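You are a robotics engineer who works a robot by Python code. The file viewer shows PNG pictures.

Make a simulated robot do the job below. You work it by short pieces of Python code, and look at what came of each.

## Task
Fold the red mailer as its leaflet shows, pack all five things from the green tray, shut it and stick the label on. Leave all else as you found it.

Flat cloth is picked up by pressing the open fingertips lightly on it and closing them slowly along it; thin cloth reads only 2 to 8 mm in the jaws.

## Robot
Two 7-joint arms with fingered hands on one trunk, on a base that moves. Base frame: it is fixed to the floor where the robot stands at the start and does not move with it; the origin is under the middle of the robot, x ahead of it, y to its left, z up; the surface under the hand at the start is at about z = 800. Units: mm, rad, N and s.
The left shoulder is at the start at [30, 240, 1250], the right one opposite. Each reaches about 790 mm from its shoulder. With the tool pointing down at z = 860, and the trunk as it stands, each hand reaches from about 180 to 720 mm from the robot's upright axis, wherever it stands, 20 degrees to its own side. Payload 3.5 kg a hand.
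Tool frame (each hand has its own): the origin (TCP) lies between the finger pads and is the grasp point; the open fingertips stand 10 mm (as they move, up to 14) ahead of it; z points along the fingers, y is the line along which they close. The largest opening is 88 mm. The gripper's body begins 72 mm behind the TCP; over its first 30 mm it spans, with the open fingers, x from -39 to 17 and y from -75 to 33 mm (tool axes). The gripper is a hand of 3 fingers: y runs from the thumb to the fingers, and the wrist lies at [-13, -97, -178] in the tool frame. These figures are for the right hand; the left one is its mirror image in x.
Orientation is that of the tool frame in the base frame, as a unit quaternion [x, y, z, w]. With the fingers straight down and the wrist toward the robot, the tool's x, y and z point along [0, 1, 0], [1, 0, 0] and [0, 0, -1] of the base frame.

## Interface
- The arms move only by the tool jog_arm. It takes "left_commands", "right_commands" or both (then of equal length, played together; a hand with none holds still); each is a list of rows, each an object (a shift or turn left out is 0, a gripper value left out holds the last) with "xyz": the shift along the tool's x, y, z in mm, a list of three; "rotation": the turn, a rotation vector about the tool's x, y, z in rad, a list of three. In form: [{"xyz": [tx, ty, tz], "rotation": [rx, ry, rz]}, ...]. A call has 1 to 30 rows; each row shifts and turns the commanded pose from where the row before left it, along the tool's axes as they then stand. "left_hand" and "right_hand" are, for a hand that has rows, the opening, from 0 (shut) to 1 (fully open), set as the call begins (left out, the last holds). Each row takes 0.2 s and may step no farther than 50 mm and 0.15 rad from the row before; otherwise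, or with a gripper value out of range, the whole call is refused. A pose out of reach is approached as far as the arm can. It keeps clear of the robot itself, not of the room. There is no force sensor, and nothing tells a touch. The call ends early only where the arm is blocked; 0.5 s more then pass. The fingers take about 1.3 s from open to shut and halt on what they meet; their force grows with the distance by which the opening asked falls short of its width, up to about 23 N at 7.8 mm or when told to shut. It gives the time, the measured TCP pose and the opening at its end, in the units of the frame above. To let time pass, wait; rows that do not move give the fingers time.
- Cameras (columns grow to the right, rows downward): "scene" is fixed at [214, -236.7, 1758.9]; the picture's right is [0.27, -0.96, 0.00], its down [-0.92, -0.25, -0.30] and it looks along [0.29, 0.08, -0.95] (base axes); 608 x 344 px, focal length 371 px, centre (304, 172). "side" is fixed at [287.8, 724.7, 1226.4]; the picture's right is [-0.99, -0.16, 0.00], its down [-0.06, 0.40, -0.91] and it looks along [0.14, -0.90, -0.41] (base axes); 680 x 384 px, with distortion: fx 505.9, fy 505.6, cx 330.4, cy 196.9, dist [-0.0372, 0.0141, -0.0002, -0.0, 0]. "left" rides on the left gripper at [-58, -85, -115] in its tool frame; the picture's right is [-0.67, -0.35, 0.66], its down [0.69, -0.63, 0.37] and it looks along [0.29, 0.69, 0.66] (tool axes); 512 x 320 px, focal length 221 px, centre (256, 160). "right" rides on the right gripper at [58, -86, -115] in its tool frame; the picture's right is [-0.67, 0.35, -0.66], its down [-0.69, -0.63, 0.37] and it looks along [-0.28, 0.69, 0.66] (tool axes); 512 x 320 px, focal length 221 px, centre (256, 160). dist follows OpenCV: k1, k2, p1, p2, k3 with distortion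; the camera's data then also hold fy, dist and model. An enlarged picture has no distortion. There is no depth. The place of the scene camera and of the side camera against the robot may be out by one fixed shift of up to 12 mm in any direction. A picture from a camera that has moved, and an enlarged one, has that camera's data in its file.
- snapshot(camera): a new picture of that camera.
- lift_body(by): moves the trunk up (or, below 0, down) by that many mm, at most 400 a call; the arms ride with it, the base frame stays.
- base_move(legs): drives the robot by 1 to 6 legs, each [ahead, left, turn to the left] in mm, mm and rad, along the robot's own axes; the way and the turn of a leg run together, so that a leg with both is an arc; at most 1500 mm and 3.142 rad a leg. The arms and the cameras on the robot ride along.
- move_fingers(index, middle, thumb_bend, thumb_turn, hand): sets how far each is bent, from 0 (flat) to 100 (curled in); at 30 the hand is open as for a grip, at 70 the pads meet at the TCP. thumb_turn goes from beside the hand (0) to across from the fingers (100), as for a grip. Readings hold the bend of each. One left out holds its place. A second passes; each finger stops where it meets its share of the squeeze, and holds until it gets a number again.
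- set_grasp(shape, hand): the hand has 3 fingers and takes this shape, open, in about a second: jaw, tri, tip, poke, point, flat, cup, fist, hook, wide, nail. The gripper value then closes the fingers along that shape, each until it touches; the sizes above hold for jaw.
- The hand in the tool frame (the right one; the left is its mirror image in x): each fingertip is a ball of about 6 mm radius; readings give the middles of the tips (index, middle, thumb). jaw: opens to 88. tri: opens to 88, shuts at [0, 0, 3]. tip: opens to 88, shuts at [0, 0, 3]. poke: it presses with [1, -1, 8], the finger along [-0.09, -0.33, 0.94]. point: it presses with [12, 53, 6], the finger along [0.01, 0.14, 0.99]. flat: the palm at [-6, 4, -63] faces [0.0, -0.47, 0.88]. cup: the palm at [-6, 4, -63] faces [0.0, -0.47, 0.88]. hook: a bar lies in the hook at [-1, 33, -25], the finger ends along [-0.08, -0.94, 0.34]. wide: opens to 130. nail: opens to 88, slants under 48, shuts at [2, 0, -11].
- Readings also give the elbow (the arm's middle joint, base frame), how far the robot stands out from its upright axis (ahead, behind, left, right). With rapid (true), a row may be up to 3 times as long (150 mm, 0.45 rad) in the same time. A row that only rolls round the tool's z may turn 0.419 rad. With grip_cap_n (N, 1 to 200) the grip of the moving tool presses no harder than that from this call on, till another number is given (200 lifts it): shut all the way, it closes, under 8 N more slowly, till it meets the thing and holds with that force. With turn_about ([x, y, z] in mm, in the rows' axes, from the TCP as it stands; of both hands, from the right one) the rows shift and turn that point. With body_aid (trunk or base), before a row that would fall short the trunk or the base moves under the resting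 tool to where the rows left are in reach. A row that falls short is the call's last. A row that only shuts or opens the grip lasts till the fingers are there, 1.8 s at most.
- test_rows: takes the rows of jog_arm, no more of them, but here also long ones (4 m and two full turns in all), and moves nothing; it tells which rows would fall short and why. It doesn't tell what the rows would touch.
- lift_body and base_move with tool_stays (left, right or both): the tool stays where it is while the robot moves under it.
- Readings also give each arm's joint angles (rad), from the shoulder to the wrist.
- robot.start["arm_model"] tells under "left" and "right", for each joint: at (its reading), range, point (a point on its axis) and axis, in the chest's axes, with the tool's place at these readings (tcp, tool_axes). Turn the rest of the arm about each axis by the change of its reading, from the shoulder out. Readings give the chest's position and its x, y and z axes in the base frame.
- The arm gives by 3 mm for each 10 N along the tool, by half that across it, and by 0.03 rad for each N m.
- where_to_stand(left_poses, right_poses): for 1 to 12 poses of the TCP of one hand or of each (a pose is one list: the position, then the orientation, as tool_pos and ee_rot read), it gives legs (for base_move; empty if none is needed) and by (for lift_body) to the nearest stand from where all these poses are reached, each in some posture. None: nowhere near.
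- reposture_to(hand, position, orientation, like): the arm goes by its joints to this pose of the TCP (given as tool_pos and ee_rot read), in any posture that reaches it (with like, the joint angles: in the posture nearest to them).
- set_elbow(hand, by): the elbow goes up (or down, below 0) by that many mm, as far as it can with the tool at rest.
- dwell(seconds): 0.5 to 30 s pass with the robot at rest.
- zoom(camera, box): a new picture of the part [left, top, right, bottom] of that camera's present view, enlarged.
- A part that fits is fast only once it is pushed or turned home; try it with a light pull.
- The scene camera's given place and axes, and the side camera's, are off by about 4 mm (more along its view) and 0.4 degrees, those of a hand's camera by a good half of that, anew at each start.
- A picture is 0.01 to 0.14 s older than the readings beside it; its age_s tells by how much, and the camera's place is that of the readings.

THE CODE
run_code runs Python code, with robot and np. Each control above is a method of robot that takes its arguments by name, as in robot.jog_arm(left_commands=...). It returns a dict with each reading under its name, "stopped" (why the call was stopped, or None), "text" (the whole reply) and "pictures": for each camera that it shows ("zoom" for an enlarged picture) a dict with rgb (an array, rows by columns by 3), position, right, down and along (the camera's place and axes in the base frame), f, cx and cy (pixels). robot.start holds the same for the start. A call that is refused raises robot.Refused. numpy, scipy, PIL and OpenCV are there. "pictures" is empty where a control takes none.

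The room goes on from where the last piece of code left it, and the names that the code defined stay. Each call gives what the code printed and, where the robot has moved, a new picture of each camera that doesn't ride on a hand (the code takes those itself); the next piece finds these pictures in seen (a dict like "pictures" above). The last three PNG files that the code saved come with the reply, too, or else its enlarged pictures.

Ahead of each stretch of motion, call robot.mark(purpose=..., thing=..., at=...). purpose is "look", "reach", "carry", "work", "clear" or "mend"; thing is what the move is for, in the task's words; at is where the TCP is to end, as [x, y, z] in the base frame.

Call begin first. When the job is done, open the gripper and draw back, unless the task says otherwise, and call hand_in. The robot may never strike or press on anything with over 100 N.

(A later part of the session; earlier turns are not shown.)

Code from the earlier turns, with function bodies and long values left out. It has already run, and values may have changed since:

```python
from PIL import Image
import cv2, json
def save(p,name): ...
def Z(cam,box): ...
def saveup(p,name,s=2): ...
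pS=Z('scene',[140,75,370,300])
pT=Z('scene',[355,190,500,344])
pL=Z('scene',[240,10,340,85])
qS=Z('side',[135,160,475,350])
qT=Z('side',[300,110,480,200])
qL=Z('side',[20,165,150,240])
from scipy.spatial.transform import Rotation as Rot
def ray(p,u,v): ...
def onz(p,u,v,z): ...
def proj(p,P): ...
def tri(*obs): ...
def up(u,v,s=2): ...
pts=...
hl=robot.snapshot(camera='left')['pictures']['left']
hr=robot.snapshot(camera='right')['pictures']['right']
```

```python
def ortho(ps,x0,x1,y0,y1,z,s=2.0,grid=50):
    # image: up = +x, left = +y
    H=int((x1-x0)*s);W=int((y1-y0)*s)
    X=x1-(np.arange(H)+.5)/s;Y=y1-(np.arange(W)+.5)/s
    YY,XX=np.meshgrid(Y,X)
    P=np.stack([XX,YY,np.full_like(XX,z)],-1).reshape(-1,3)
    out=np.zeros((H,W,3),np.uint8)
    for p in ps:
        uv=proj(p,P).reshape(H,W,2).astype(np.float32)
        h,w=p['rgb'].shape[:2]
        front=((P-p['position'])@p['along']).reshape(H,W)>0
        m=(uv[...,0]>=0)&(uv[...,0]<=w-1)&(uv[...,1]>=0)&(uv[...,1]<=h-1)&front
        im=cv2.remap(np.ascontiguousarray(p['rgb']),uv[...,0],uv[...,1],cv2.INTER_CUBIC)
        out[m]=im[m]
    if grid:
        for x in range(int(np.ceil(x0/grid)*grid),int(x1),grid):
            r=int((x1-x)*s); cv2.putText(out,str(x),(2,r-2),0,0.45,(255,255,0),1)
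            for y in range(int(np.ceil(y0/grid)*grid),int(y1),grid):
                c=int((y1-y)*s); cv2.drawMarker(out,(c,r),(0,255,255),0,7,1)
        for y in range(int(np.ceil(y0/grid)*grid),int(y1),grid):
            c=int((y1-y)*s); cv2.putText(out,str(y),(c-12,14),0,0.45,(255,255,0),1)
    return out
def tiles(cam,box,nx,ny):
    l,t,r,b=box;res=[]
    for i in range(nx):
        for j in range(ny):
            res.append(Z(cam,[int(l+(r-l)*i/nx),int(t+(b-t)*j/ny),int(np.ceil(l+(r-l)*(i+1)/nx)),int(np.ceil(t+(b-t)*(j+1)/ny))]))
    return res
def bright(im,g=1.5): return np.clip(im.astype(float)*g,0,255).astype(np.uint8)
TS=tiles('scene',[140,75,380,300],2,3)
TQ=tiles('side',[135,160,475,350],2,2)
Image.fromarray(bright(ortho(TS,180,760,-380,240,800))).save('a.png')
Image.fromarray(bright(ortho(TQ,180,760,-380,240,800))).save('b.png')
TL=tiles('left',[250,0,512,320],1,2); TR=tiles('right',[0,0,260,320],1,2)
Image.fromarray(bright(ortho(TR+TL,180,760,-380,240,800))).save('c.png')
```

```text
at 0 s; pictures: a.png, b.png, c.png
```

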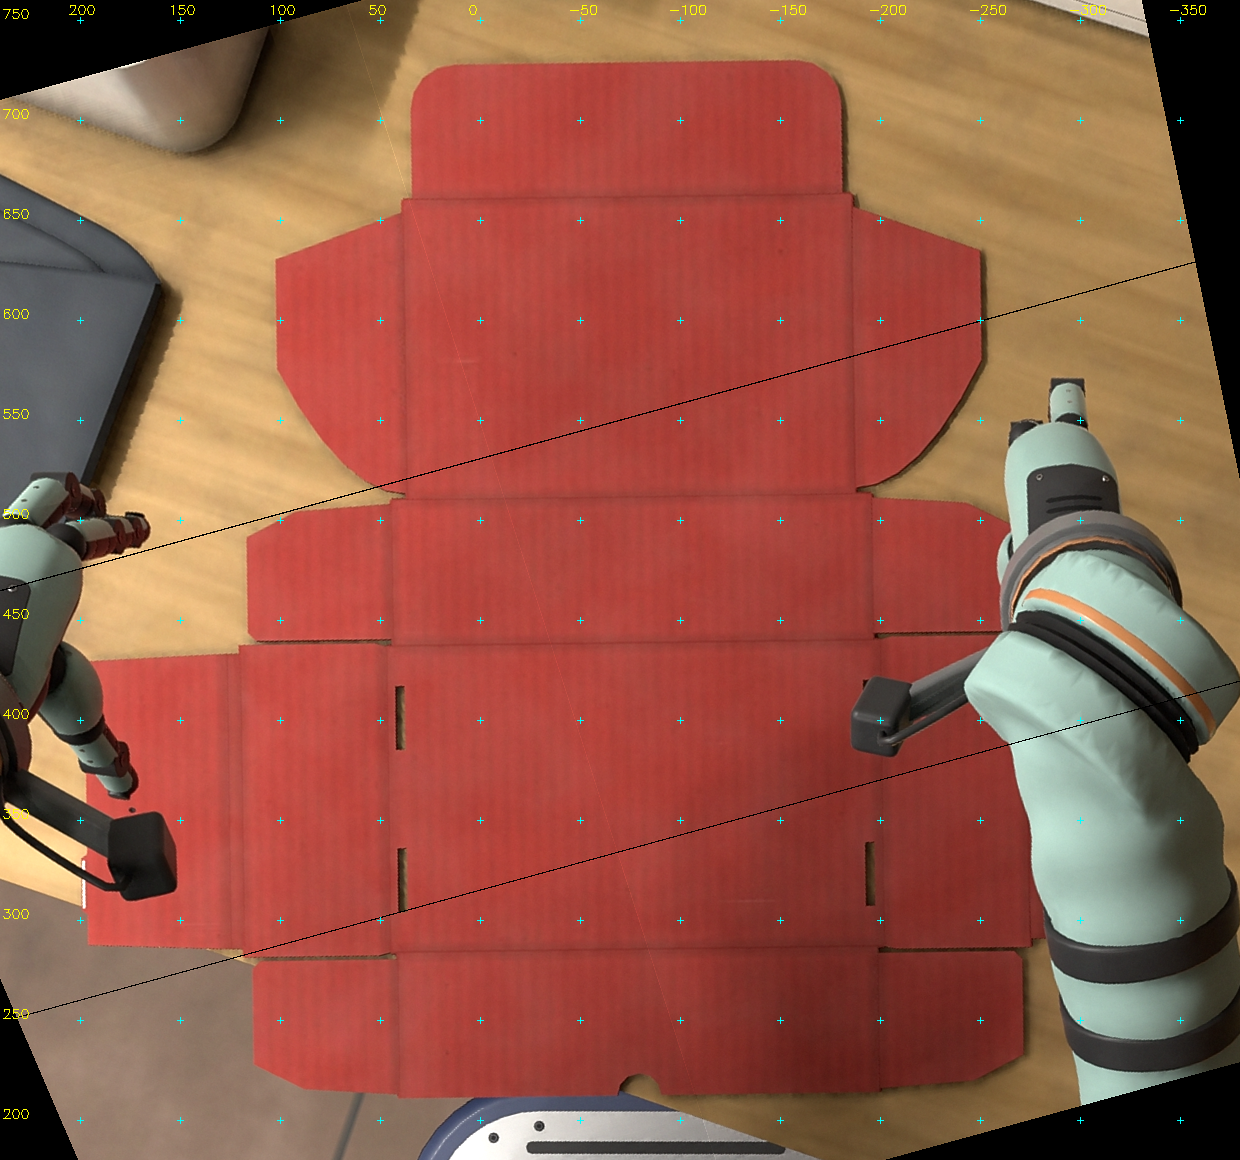

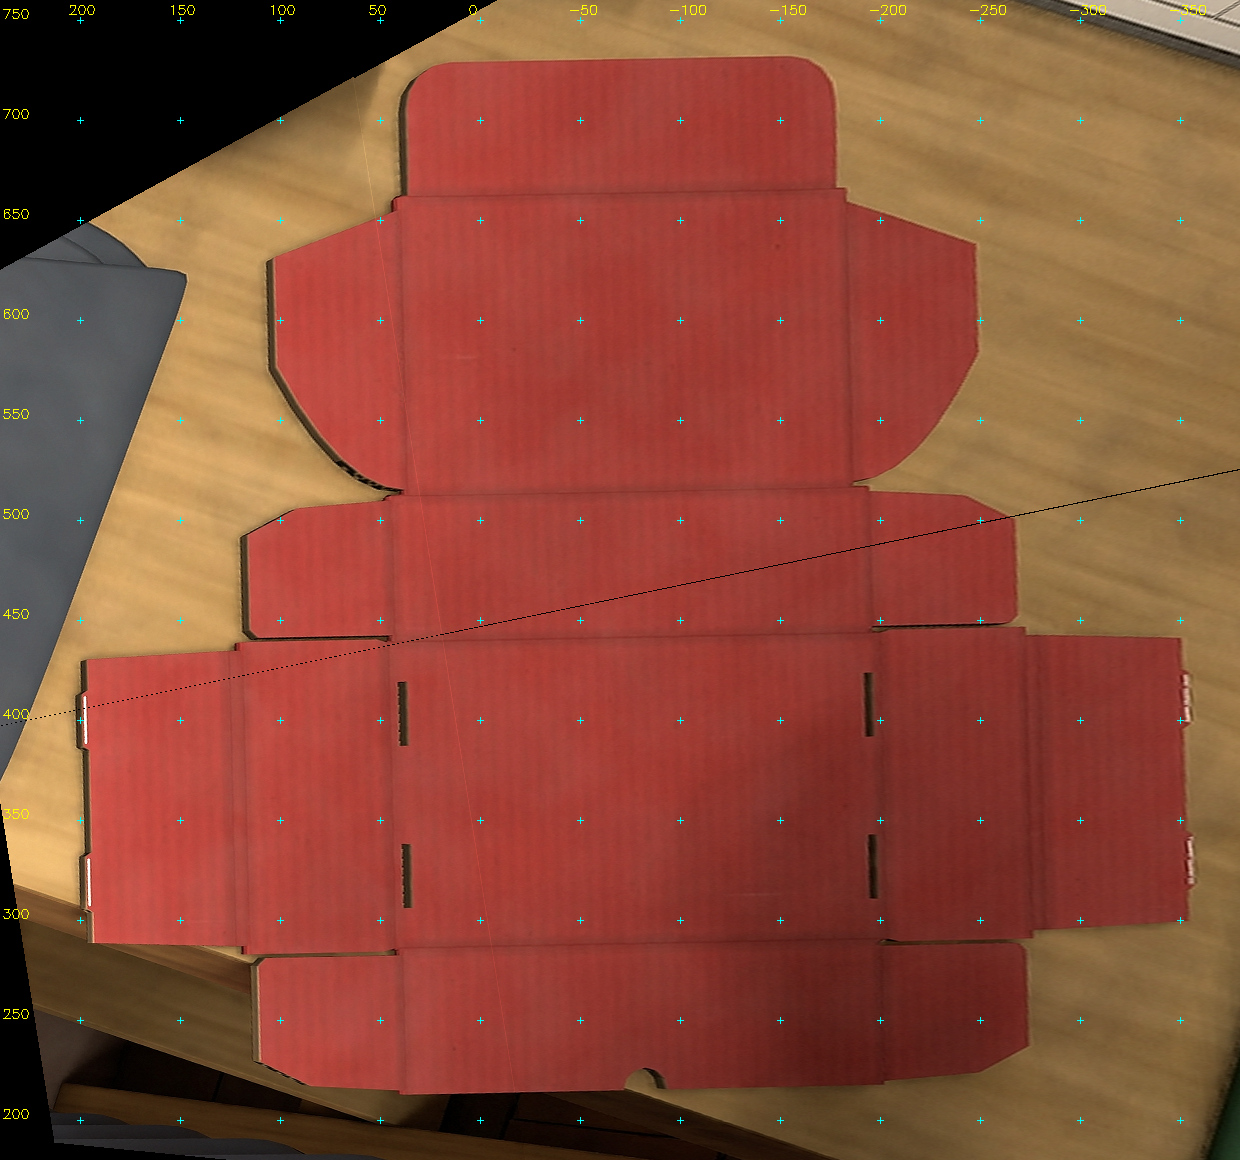

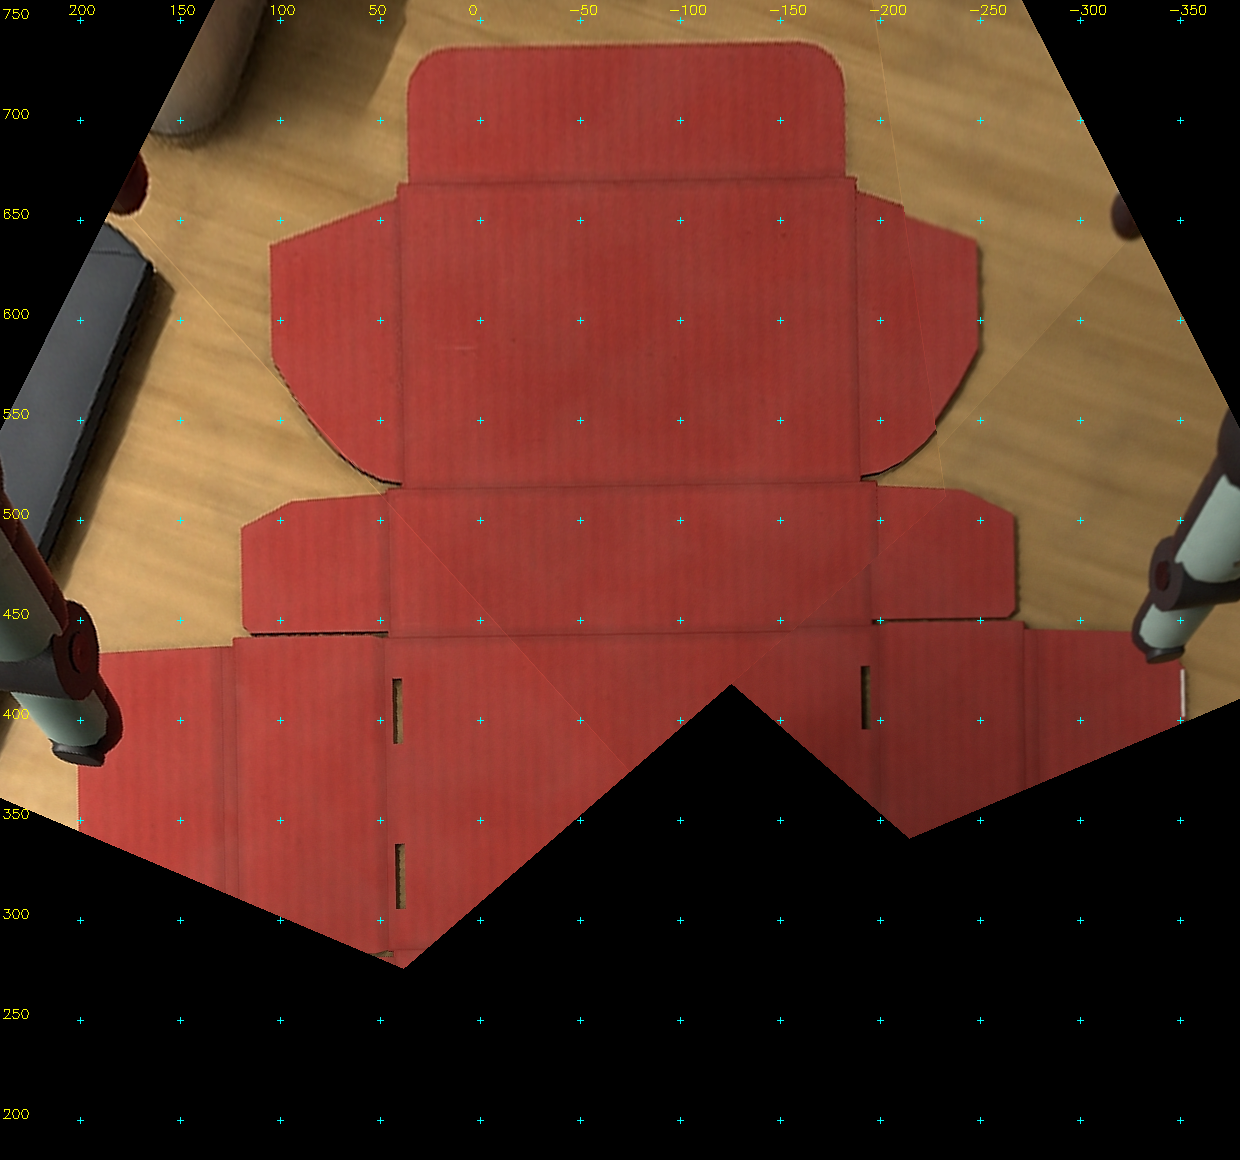

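```python
pH=Z('side',[255,30,455,175]); saveup(pH,'a.png',2)
pH2=Z('side',[270,110,383,174]); saveup(pH2,'b.png',2)
pE=Z('side',[280,275,420,345]); saveup(pE,'c.png',2)
```

```text
at 0 s; pictures: a.png, b.png, c.png
```

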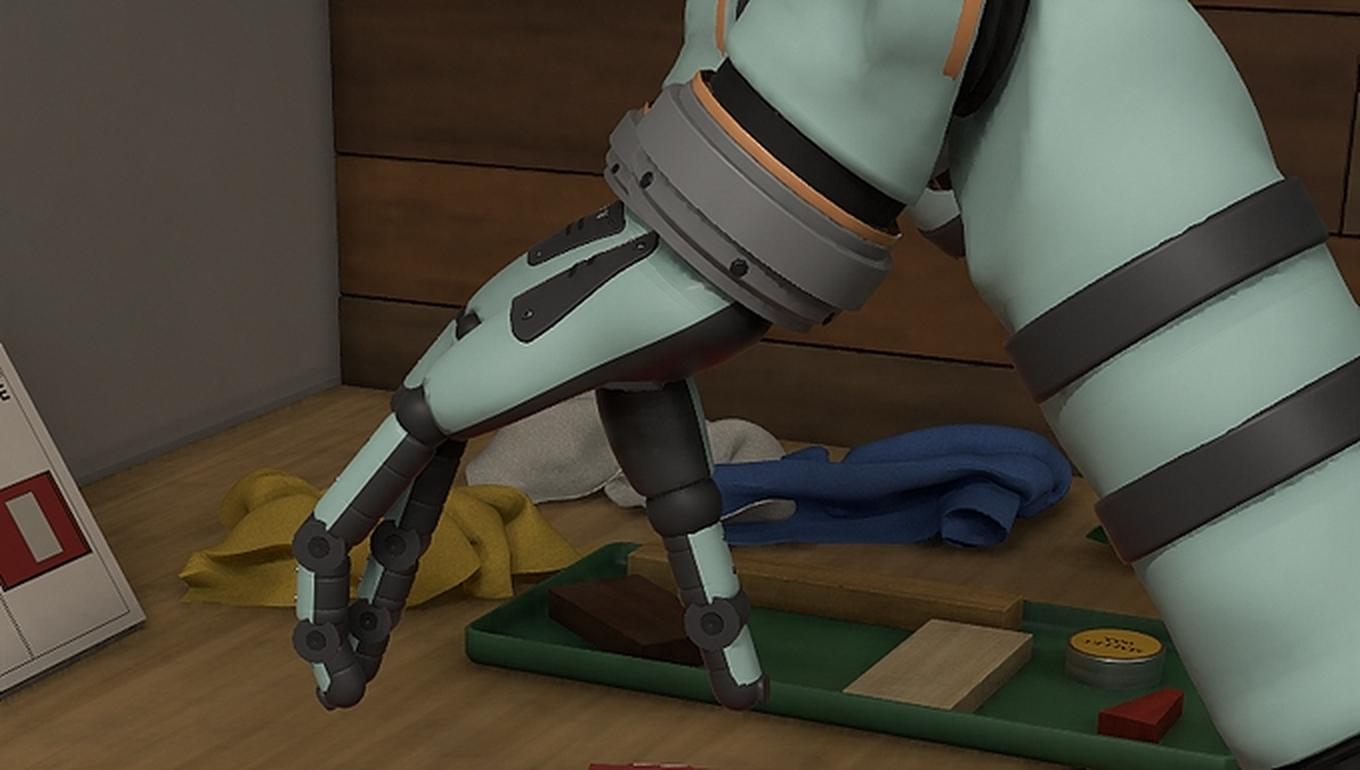

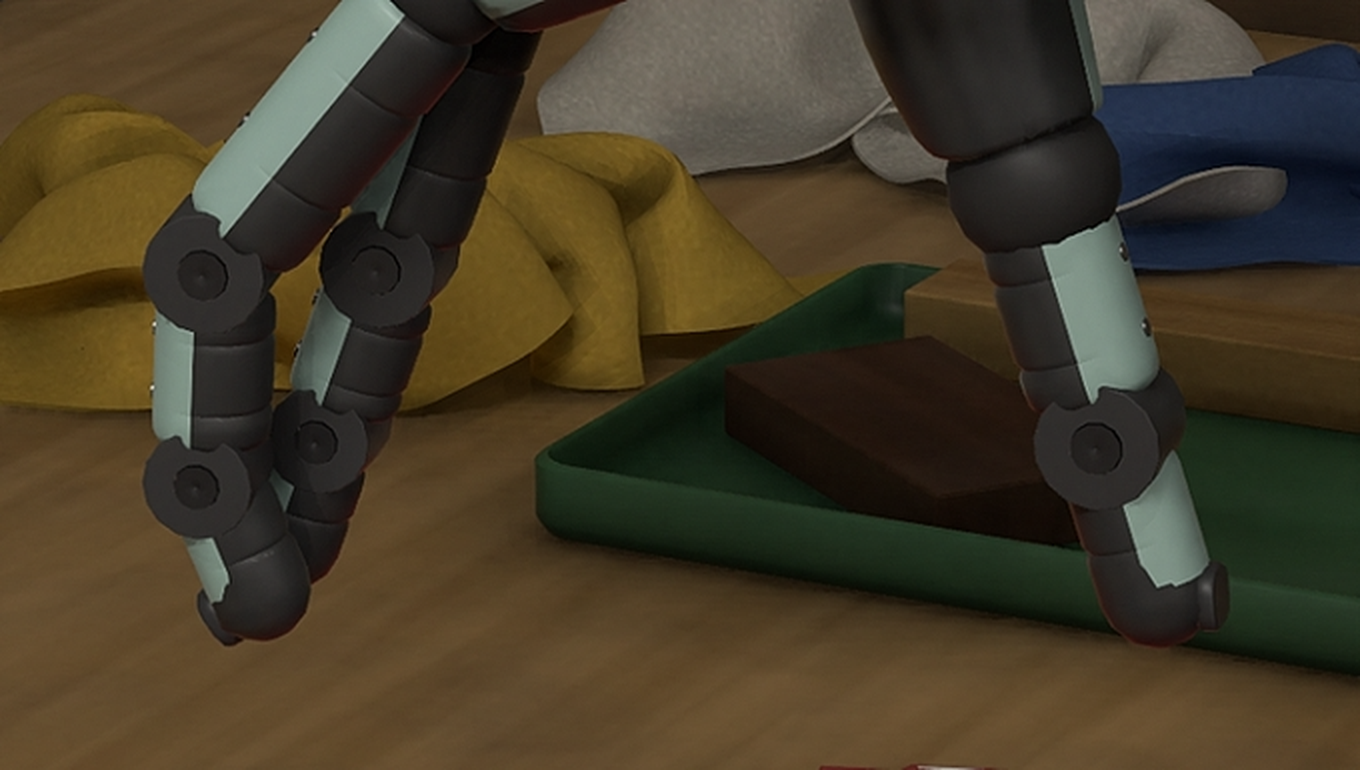

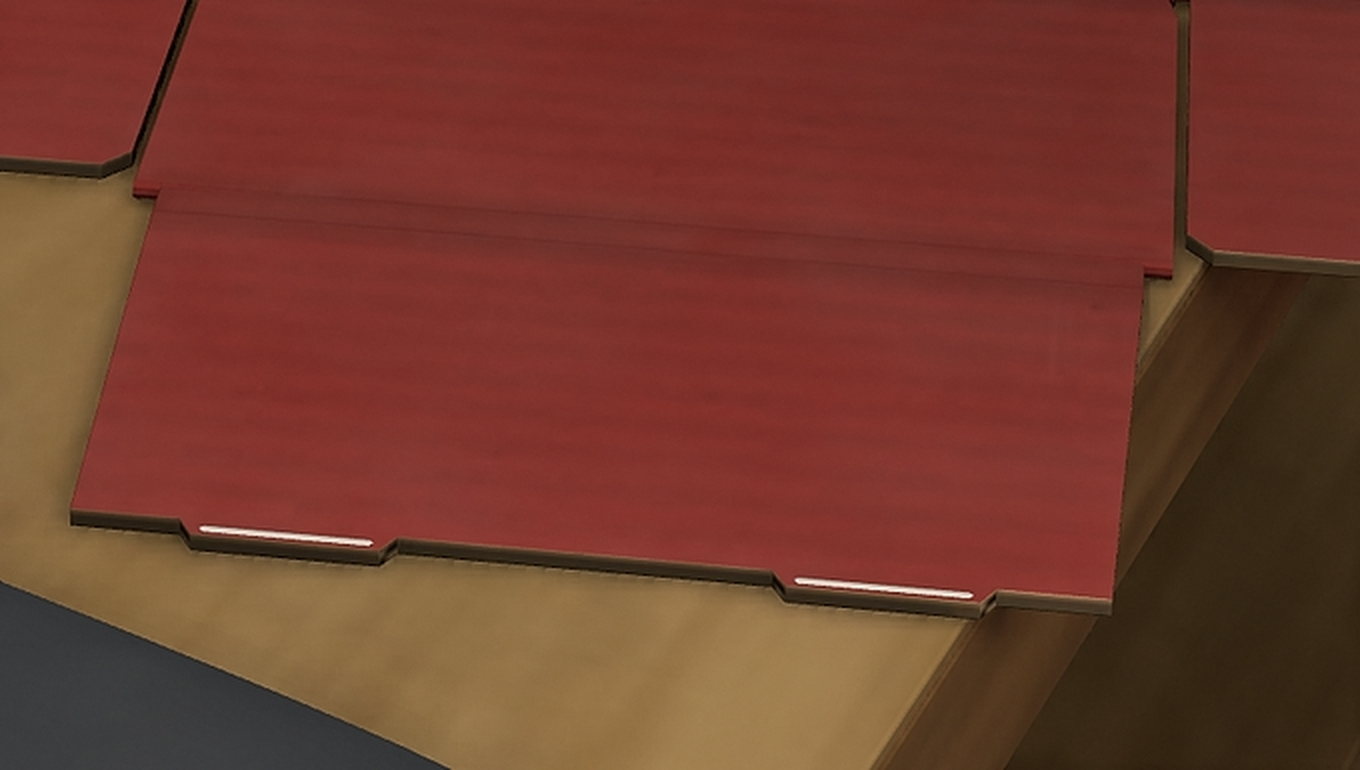

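```python
S=robot.start
def ony(p,u,v,y):
    o,d=ray(p,u,v); return o+d*(y-o[1])/d[1]
PL=np.array(S['left_tool_pos']);RL=Rot.from_quat(S['left_ee_rot']).as_matrix()
for k,(u,v,y) in {'mMCP':(420,410,108),'mPIP':(320,548,113),'mDIP':(316,640,112),'mtip':(342,688,104),'iPIP':(396,546,92),'iDIP':(368,622,95),'tMCP':(685,505,92),'tIP':(712,622,102),'ttip':(738,690,95),'tbase':(650,390,90),
  'ringfar':(606,160,108),'ringnear':(835,315,108),'ringfar2':(700,75,108),'ringnear2':(900,240,108),'wristfar':(715,20,108),'wristnear':(955,120,108),'backhand':(500,275,105),'palmheel':(765,330,108)}.items():
    X=ony(pH,*up(u,v),y); print(k,RL.T@(X-PL))
# arm model
AM=S['arm_model']
def fk(hand,q,chestp,chestR,pts=False):
    m=AM[hand];R=np.eye(3);t=np.zeros(3);J=[]
    for i in range(7):
        a=np.array(m['axis'][i]);a=a/np.linalg.norm(a);p=np.array(m['point'][i])
        J.append((R@p+t,R@a))
        Ri=Rot.from_rotvec(a*(q[i]-m['at'][i])).as_matrix()
        t=R@(p-Ri@p)+t;R=R@Ri
    P=R@np.array(m['tcp'])+t;Rt=R@np.array(m['tool_axes']).T
    if pts: return chestR@P+chestp,chestR@Rt,[(chestR@a+chestp,chestR@b) for a,b in J]
    return chestR@P+chestp,chestR@Rt
cp=np.array(S['chest position']);cR=np.array(S['chest axes']).T
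for h in ['left','right']:
    P,R,J=fk(h,S[h+'_joint angles'],cp,cR,True);print(P,[j[0] for j in J])
sc=robot.snapshot(camera='scene')['pictures']['scene']; sd=robot.snapshot(camera='side')['pictures']['side']
saveup(sc,'a.png');saveup(sd,'b.png')
print(sd.keys())
```

```text
mMCP [ 12.8  23.5 -67.2]
mPIP [ 17.8  48.2 -33.3]
mDIP [16.8 50.4 -9.2]
mtip [ 8.8 46.2  6. ]
iPIP [ -3.2  33.8 -28.2]
iDIP [-0.2 41.  -8.8]
tMCP [ -3.2 -38.9 -41.9]
tIP [  6.8 -47.2 -15.5]
ttip [ -0.2 -53.4   4.4]
tbase [ -5.2 -29.7 -69.6]
ringfar [  12.8  -21.1 -126.6]
ringnear [ 12.8 -74.5 -92.9]
ringfar2 [  12.8  -42.2 -145.6]
ringnear2 [  12.8  -88.4 -110.3]
wristfar [  12.8  -45.3 -157.4]
wristnear [  12.8  -99.2 -136.9]
backhand [  9.8   4.3 -99.2]
palmheel [ 12.8 -58.5 -88.9]
[ 391.4   95.  1003.5] [array([  23.3,  172.1, 1248.8]), array([  29.3,  239.3, 1249.4]), array([  49.9,  228.4, 1162.1]), array([123.3, 190.7, 966. ]), array([ 192.3,  157. , 1023.4]), array([ 294.4,  107.6, 1181.2]), array([ 327.6,  107.5, 1137.3])]
[ 449.9 -271.5  944.1] [array([  23.3, -173.9, 1248.9]), array([  27.9, -241.1, 1249.1]), array([  44.5, -269.4, 1164.9]), array([ 111.8, -333.6,  973.6]), array([ 201.3, -322.7, 1006.5]), array([ 352.9, -284.2, 1121.8]), array([ 386.1, -284.1, 1077.9])]
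dict_keys(['position', 'right', 'down', 'along', 'f', 'cx', 'cy', 'fy', 'dist', 'model', 'age_s', 'rgb'])
at 0 s; pictures: a.png, b.png
```

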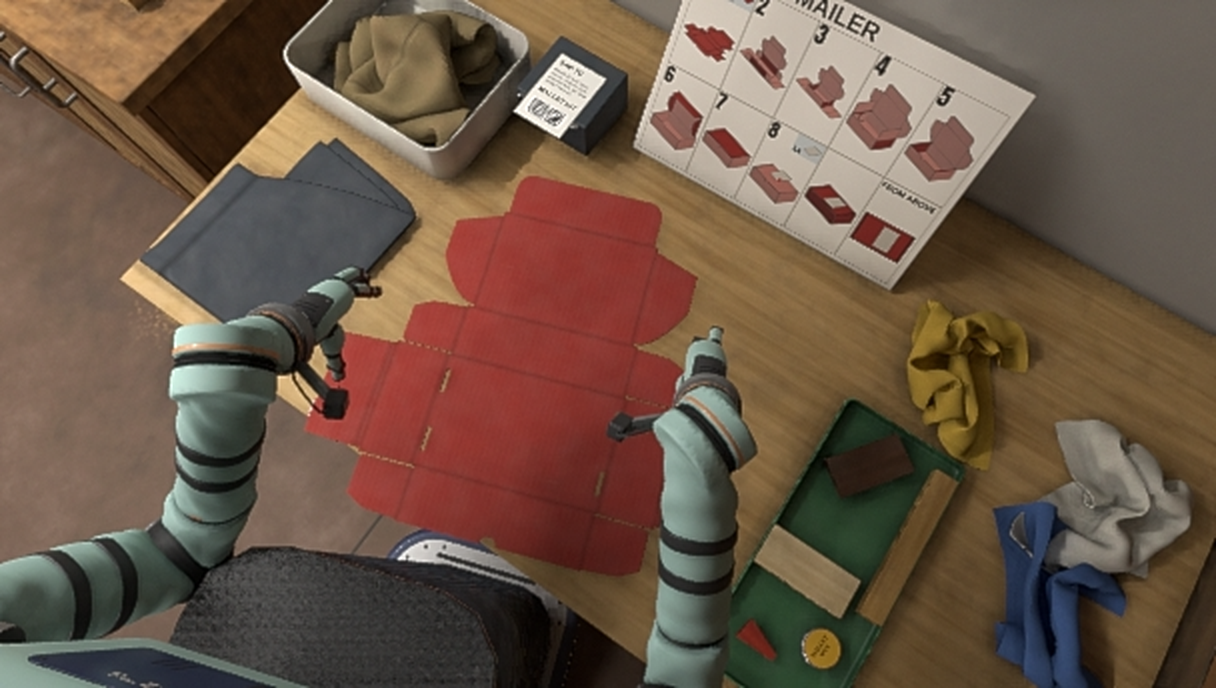

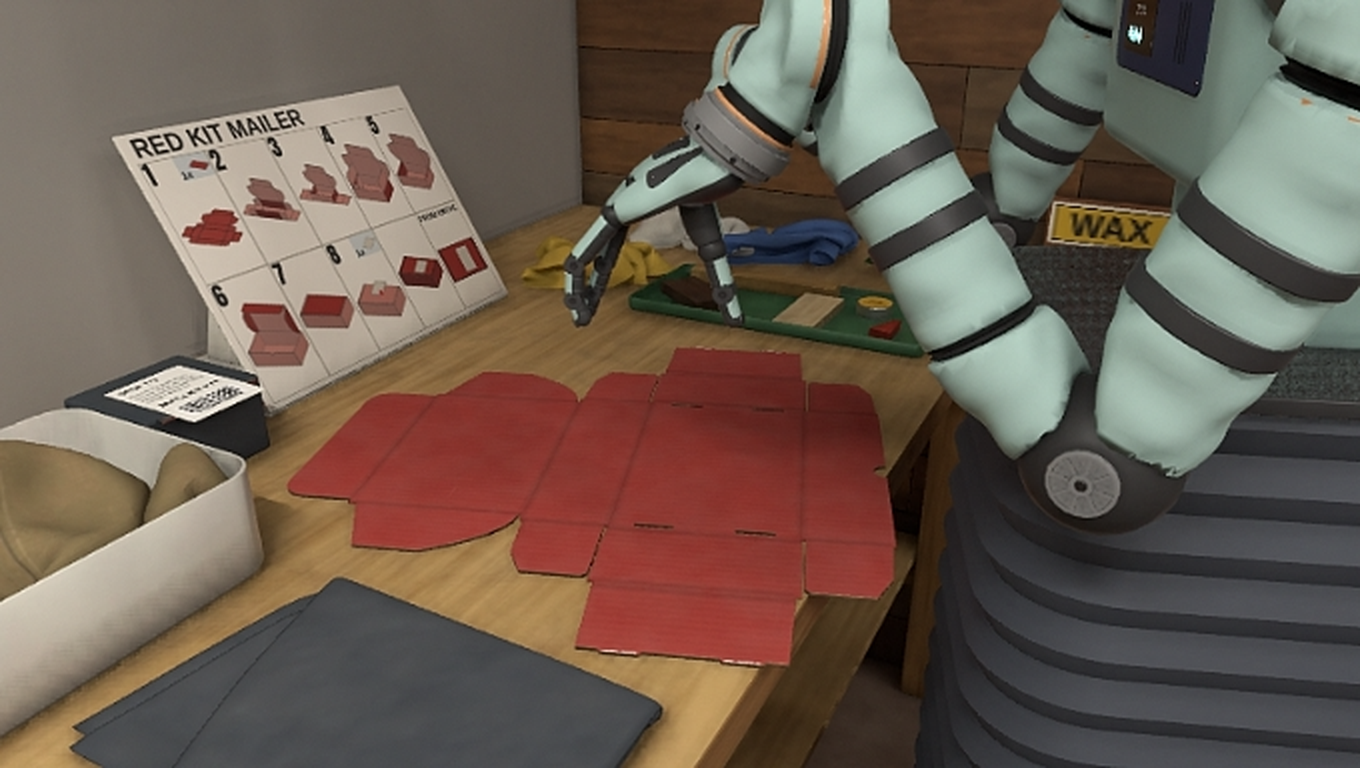

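```python
for z in [900,930,960,990]:
    print(z,[onz(sc,*up(*a),z) for a in [(200,590),(250,548),(370,572),(490,600),(497,660)]])
for a in [(965,425),(1200,415),(1020,250),(1170,250),(940,600)]:
    print(a,[ony(sd,*up(*a),y) for y in (130,0,-130)])
R0=np.array([[0,1,0],[1,0,0],[0,0,-1.]])  # columns: tool x,y,z
def Rz(d): return Rot.from_euler('z',d,degrees=True).as_matrix()
def Rx(d): return Rot.from_euler('x',d,degrees=True).as_matrix()
def Ry(d): return Rot.from_euler('y',d,degrees=True).as_matrix()
def ori(yaw=0,pitch=0,roll=0):
    # yaw about vertical; pitch>0: fingers swing ahead (away from wrist), wrist sinks; roll>0: fingers swing to the hand's left
    return Rz(yaw)@Ry(-pitch)@Rx(roll)@R0
CMD={h:(np.array(S[h+'_tool_pos'],float),Rot.from_quat(S[h+'_ee_rot']).as_matrix()) for h in ['left','right']}
def rows_from(start,poses):
    p,R=start;rows=[]
    for P,Q in poses:
        rows.append({'xyz':[float(v) for v in R.T@(np.array(P)-p)],'rotation':[float(v) for v in Rot.from_matrix(R.T@Q).as_rotvec()]})
        p,R=np.array(P,float),Q
    return rows
def test(hand,poses,start=None):
    r=robot.test_rows(**{hand+'_commands':rows_from(start or CMD[hand],poses)})
    return r['text']
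for yaw in [0,-30,-50,-70,-90]:
    print(yaw,test('left',[([215,30,880],ori(yaw)),([210,25,797],ori(yaw))]))
```

```text
900 [array([ 84.6, 193.3, 900. ]), array([140.4, 158.4, 900. ]), array([151.9,  20. , 900. ]), array([ 159.3, -117.2,  900. ]), array([ 103.5, -143.4,  900. ])]
930 [array([ 89.1, 178.3, 930. ]), array([143. , 144.6, 930. ]), array([154.1,  11. , 930. ]), array([ 161.2, -121.4,  930. ]), array([ 107.4, -146.6,  930. ])]
960 [array([ 93.7, 163.2, 960. ]), array([145.6, 130.8, 960. ]), array([156.3,   2. , 960. ]), array([ 163.1, -125.6,  960. ]), array([ 111.2, -149.9,  960. ])]
990 [array([ 98.2, 148.2, 990. ]), array([148.1, 117. , 990. ]), array([158.4,  -6.9, 990. ]), array([ 165. , -129.7,  990. ]), array([ 115.1, -153.1,  990. ])]
(965, 425) [array([189.5, 130. , 949.9]), array([168.1,   0. , 889.4]), array([ 146.6, -130. ,  829. ])]
(1200, 415) [array([ 54.4, 130. , 966.8]), array([  3.4,   0. , 910.1]), array([ -47.6, -130. ,  853.4])]
(1020, 250) [array([ 172.2,  130. , 1063.8]), array([ 146.9,    0. , 1028.3]), array([ 121.6, -130. ,  992.7])]
(1170, 250) [array([  90.9,  130. , 1067.5]), array([  47.9,    0. , 1032.7]), array([   4.8, -130. ,  998. ])]
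(940, 600) [array([190.3, 130. , 817.4]), array([169.,   0., 728.]), array([ 147.7, -130. ,  638.6])]
0 every row is in reach
left fingertips at the last pose, as now bent (base frame): [[258.0, 21.0, 796.0], [259.0, 35.0, 795.0], [159.0, 26.0, 796.0]]
-30 every row is in reach
left fingertips at the last pose, as now bent (base frame): [[249.0, -3.0, 795.0], [257.0, 9.0, 795.0], [166.0, 51.0, 796.0]]
-50 every row is in reach
left fingertips at the last pose, as now bent (base frame): [[237.0, -15.0, 795.0], [248.0, -7.0, 794.0], [177.0, 64.0, 796.0]]
-70 every row is in reach
left fingertips at the last pose, as now bent (base frame): [[221.0, -22.0, 795.0], [235.0, -18.0, 794.0], [192.0, 73.0, 796.0]]
-90 every row is in reach
left fingertips at the last pose, as now bent (base frame): [[204.0, -23.0, 795.0], [218.0, -24.0, 794.0], [209.0, 76.0, 796.0]]
at 0 s; pictures: scene, side
```

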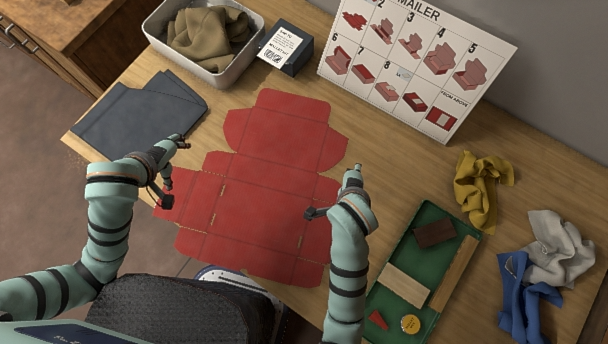

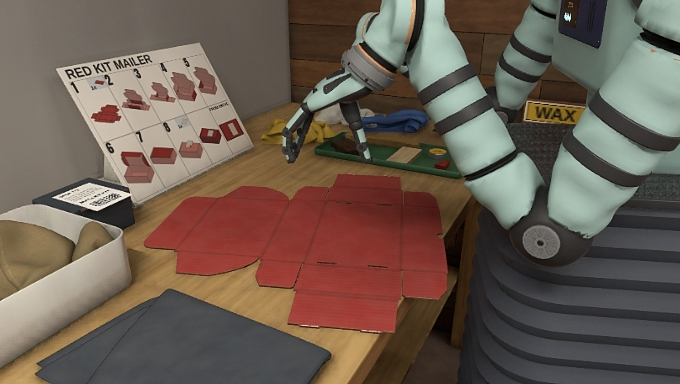

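```python
ST=dict(S)
def pose(h,st=None):
    st=st or ST
    return np.array(st[h+'_tool_pos'],float),Rot.from_quat(st[h+'_ee_rot']).as_matrix()
def tips(h,st=None):
    st=st or ST
    P,R=pose(h,st); return P+np.array(st[h+'_fingertips'])@R.T
def zoomat(cam,P,half,full=None):
    full=full or robot.snapshot(camera=cam)['pictures'][cam]
    u,v=proj(full,P)[0];H,W=full['rgb'].shape[:2]
    hw=half;hh=half*H/W
    u=min(max(u,hw),W-hw);v=min(max(v,hh),H-hh)
    return Z(cam,[int(max(0,u-hw)),int(max(0,v-hh)),int(min(W,u+hw)),int(min(H,v+hh))])
def crop_mark(p,P,r=6,size=160,s=2,g=1.8):
    u,v=proj(p,P)[0];d=(np.array(P)-p['position'])@p['along']
    M=np.array([[s,0,size-s*u],[0,s,size-s*v]],float)
    im=cv2.warpAffine(bright(p['rgb'],g),M,(2*size,2*size),flags=cv2.INTER_CUBIC)
    cv2.circle(im,(size,size),int(round(s*r*p['f']/d)),(255,255,0),1);cv2.drawMarker(im,(size,size),(255,255,0),0,6,1)
    return im
tl=tips('left');trr=tips('right');print(tl,trr)
ims=[];CAL=[]
for cam,P,half,s in [('side',tl[1],56,3),('side',tl[2],56,3),('scene',tl[0],50,4),('scene',tl[2],50,4),('left',tl[0],60,2),('left',tl[2],60,2),('right',trr[0],60,2),('right',trr[2],60,2)]:
    p=zoomat(cam,P,half);CAL.append((cam,p,P,s));ims.append(crop_mark(p,P,s=s))
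Image.fromarray(np.vstack([np.hstack(ims[:4]),np.hstack(ims[4:])])).save('a.png')
```

```text
[[ 443.    90.  1000.8]
 [ 443.8  104.4  999.5]
 [ 344.    95.1 1001.5]] [[ 499.4 -267.6  940.3]
 [ 501.6 -281.2  939.6]
 [ 401.2 -272.7  941.9]]
at 0 s; pictures: a.png
```

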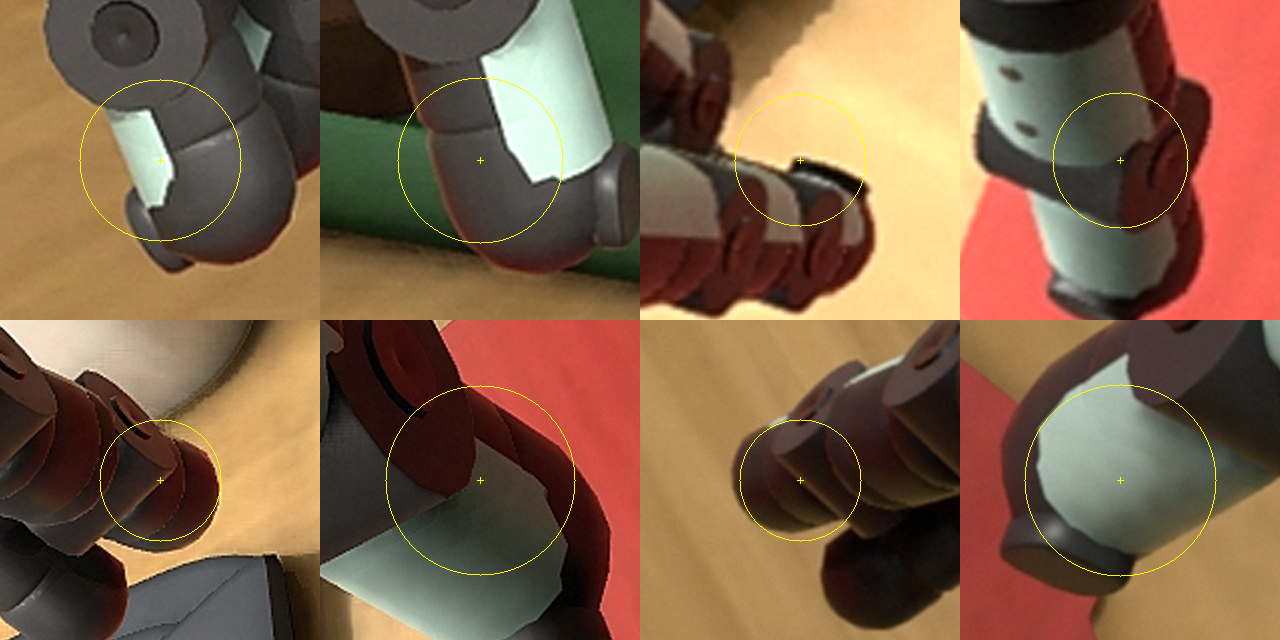

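```python
from scipy.optimize import least_squares
def camR(p): return np.array([p['right'],p['down'],p['along']],float)  # rows
def dirc(p,P):
    v=camR(p)@(np.array(P,float)-p['position']);return v[:2]/v[2]
full={'scene':sc,'side':sd,'left':hl,'right':hr}
offs=[(55,25),(48,30),(15,70),(-8,86),(2,12),(35,65),(-10,-4),(-25,-10)]
KN=[]  # (cam, picture pose, normalized uv, known point, sigma mm)
for (cam,p,P,s),(du,dv) in zip(CAL,offs):
    u,v=proj(p,P)[0];u+=du/s;v+=dv/s
    o,d=ray(p,u,v);KN.append((cam,full[cam],dirc(full[cam],o+d*100),P,1.0))
O={'scene':{'sLf':(400.5,717.5),'sLn':(402.5,880),'sRn':(870,873.5),'fL':(276,259),'fR':(980,250),'lL':(402,199),'lR':(853,193),'wL':(398,1097),'wR':(880,1092),'iL':(88,944),'eL':(247,538)},
'side':{'sLf':(403,713.5),'sLn':(406.5,876),'sRf':(868.5,704.5),'sRn':(873,866),'fL':(273,258),'fR':(976,243),'lL':(398,197),'lR':(846,188),'wL':(401,1094),'wR':(884,1084),'iL':(94,942),'eL':(248,535)},
'left':{'sLf':(397.5,711),'sLn':(400,876),'fL':(270,245),'lL':(398,183),'lR':(857,177),'eL':(241,527)},
'right':{'sRf':(865.5,697.5),'fR':(977,241)}}
oR=ortho(TR,180,760,-380,240,800);Image.fromarray(bright(oR)).save('a.png')
names=sorted({k for c in O for k in O[c]});cams=list(full)
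def corr(p,c):
    q=dict(p);Rm=camR(p);Rn=Rot.from_rotvec(c[3:]).as_matrix()@Rm
    q['position']=np.array(p['position'])+Rm.T@c[:3];q['right'],q['down'],q['along']=Rn;return q
def solve():
    def res(x):
        r=[];C={c:x[6*i:6*i+6] for i,c in enumerate(cams)};z=x[24];pts={n:np.r_[x[25+2*i:27+2*i],z] for i,n in enumerate(names)}
        for c in cams:
            s=6 if c in('scene','side') else 1.5;a=np.radians(.3 if c in('scene','side') else .2)
            r+=list(C[c][:3]/s)+list(C[c][3:]/a)
            q=corr(full[c],C[c])
            for n,(u,v) in O[c].items():
                X=np.array([760-(v+.5)/2,240-(u+.5)/2,800]);d=np.linalg.norm(X-q['position'])
                r+=list((dirc(q,pts[n])-dirc(full[c],X))*d/0.5)
        for c,p,uv,P,s in KN:
            q=corr(p,C[c]);r+=list((dirc(q,P)-uv)*np.linalg.norm(P-q['position'])/s)
        return np.array(r)
    x0=np.zeros(25+2*len(names));x0[24]=802
    for i,n in enumerate(names):
        u,v=[O[c][n] for c in O if n in O[c]][0];x0[25+2*i:27+2*i]=[760-v/2,240-u/2]
    s=least_squares(res,x0,x_scale='jac');cov=np.linalg.inv(s.jac.T@s.jac);x=s.x
    print('cost',2*s.cost,len(s.fun)-len(x),'z',x[24],np.sqrt(cov[24,24]))
    for i,n in enumerate(names):print(n,x[25+2*i:27+2*i],np.sqrt(np.diag(cov))[25+2*i:27+2*i])
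    C={c:x[6*i:6*i+6] for i,c in enumerate(cams)}
    for c in C:print(c,C[c][:3],np.round(np.degrees(C[c][3:]),2).tolist())
    return C
CC=solve()
```

```text
cost 36.76233565895387 53 z 802.7745780116591 1.0434181503319184
eL [496.5 118. ] [0.7 0.7]
fL [635.6 103.8] [1.1 0.8]
fR [ 640.7 -248.6] [1.3 1. ]
iL [293.1 197.1] [0.7 0.9]
lL [665.8  40.8] [1.2 0.8]
lR [ 669.3 -184.9] [1.4 1. ]
sLf [406.5  41.1] [0.5 0.6]
sLn [325.2  39.9] [0.5 0.6]
sRf [ 410.5 -193.3] [0.7 0.9]
sRn [ 329. -194.] [0.7 1. ]
wL [216.5  42.4] [0.7 0.8]
wR [ 219.7 -199. ] [0.8 1.1]
scene [ 0.7 -7.2 -1.2] [0.03, 0.04, 0.08]
side [-7.1 -0.6 -3.9] [-0.09, -0.25, -0.22]
left [-0.5 -1.6  4. ] [0.05, -0.08, 0.02]
right [ 1.3  0.2 -2.3] [-0.23, -0.11, 0.01]
at 0 s; pictures: a.png
```

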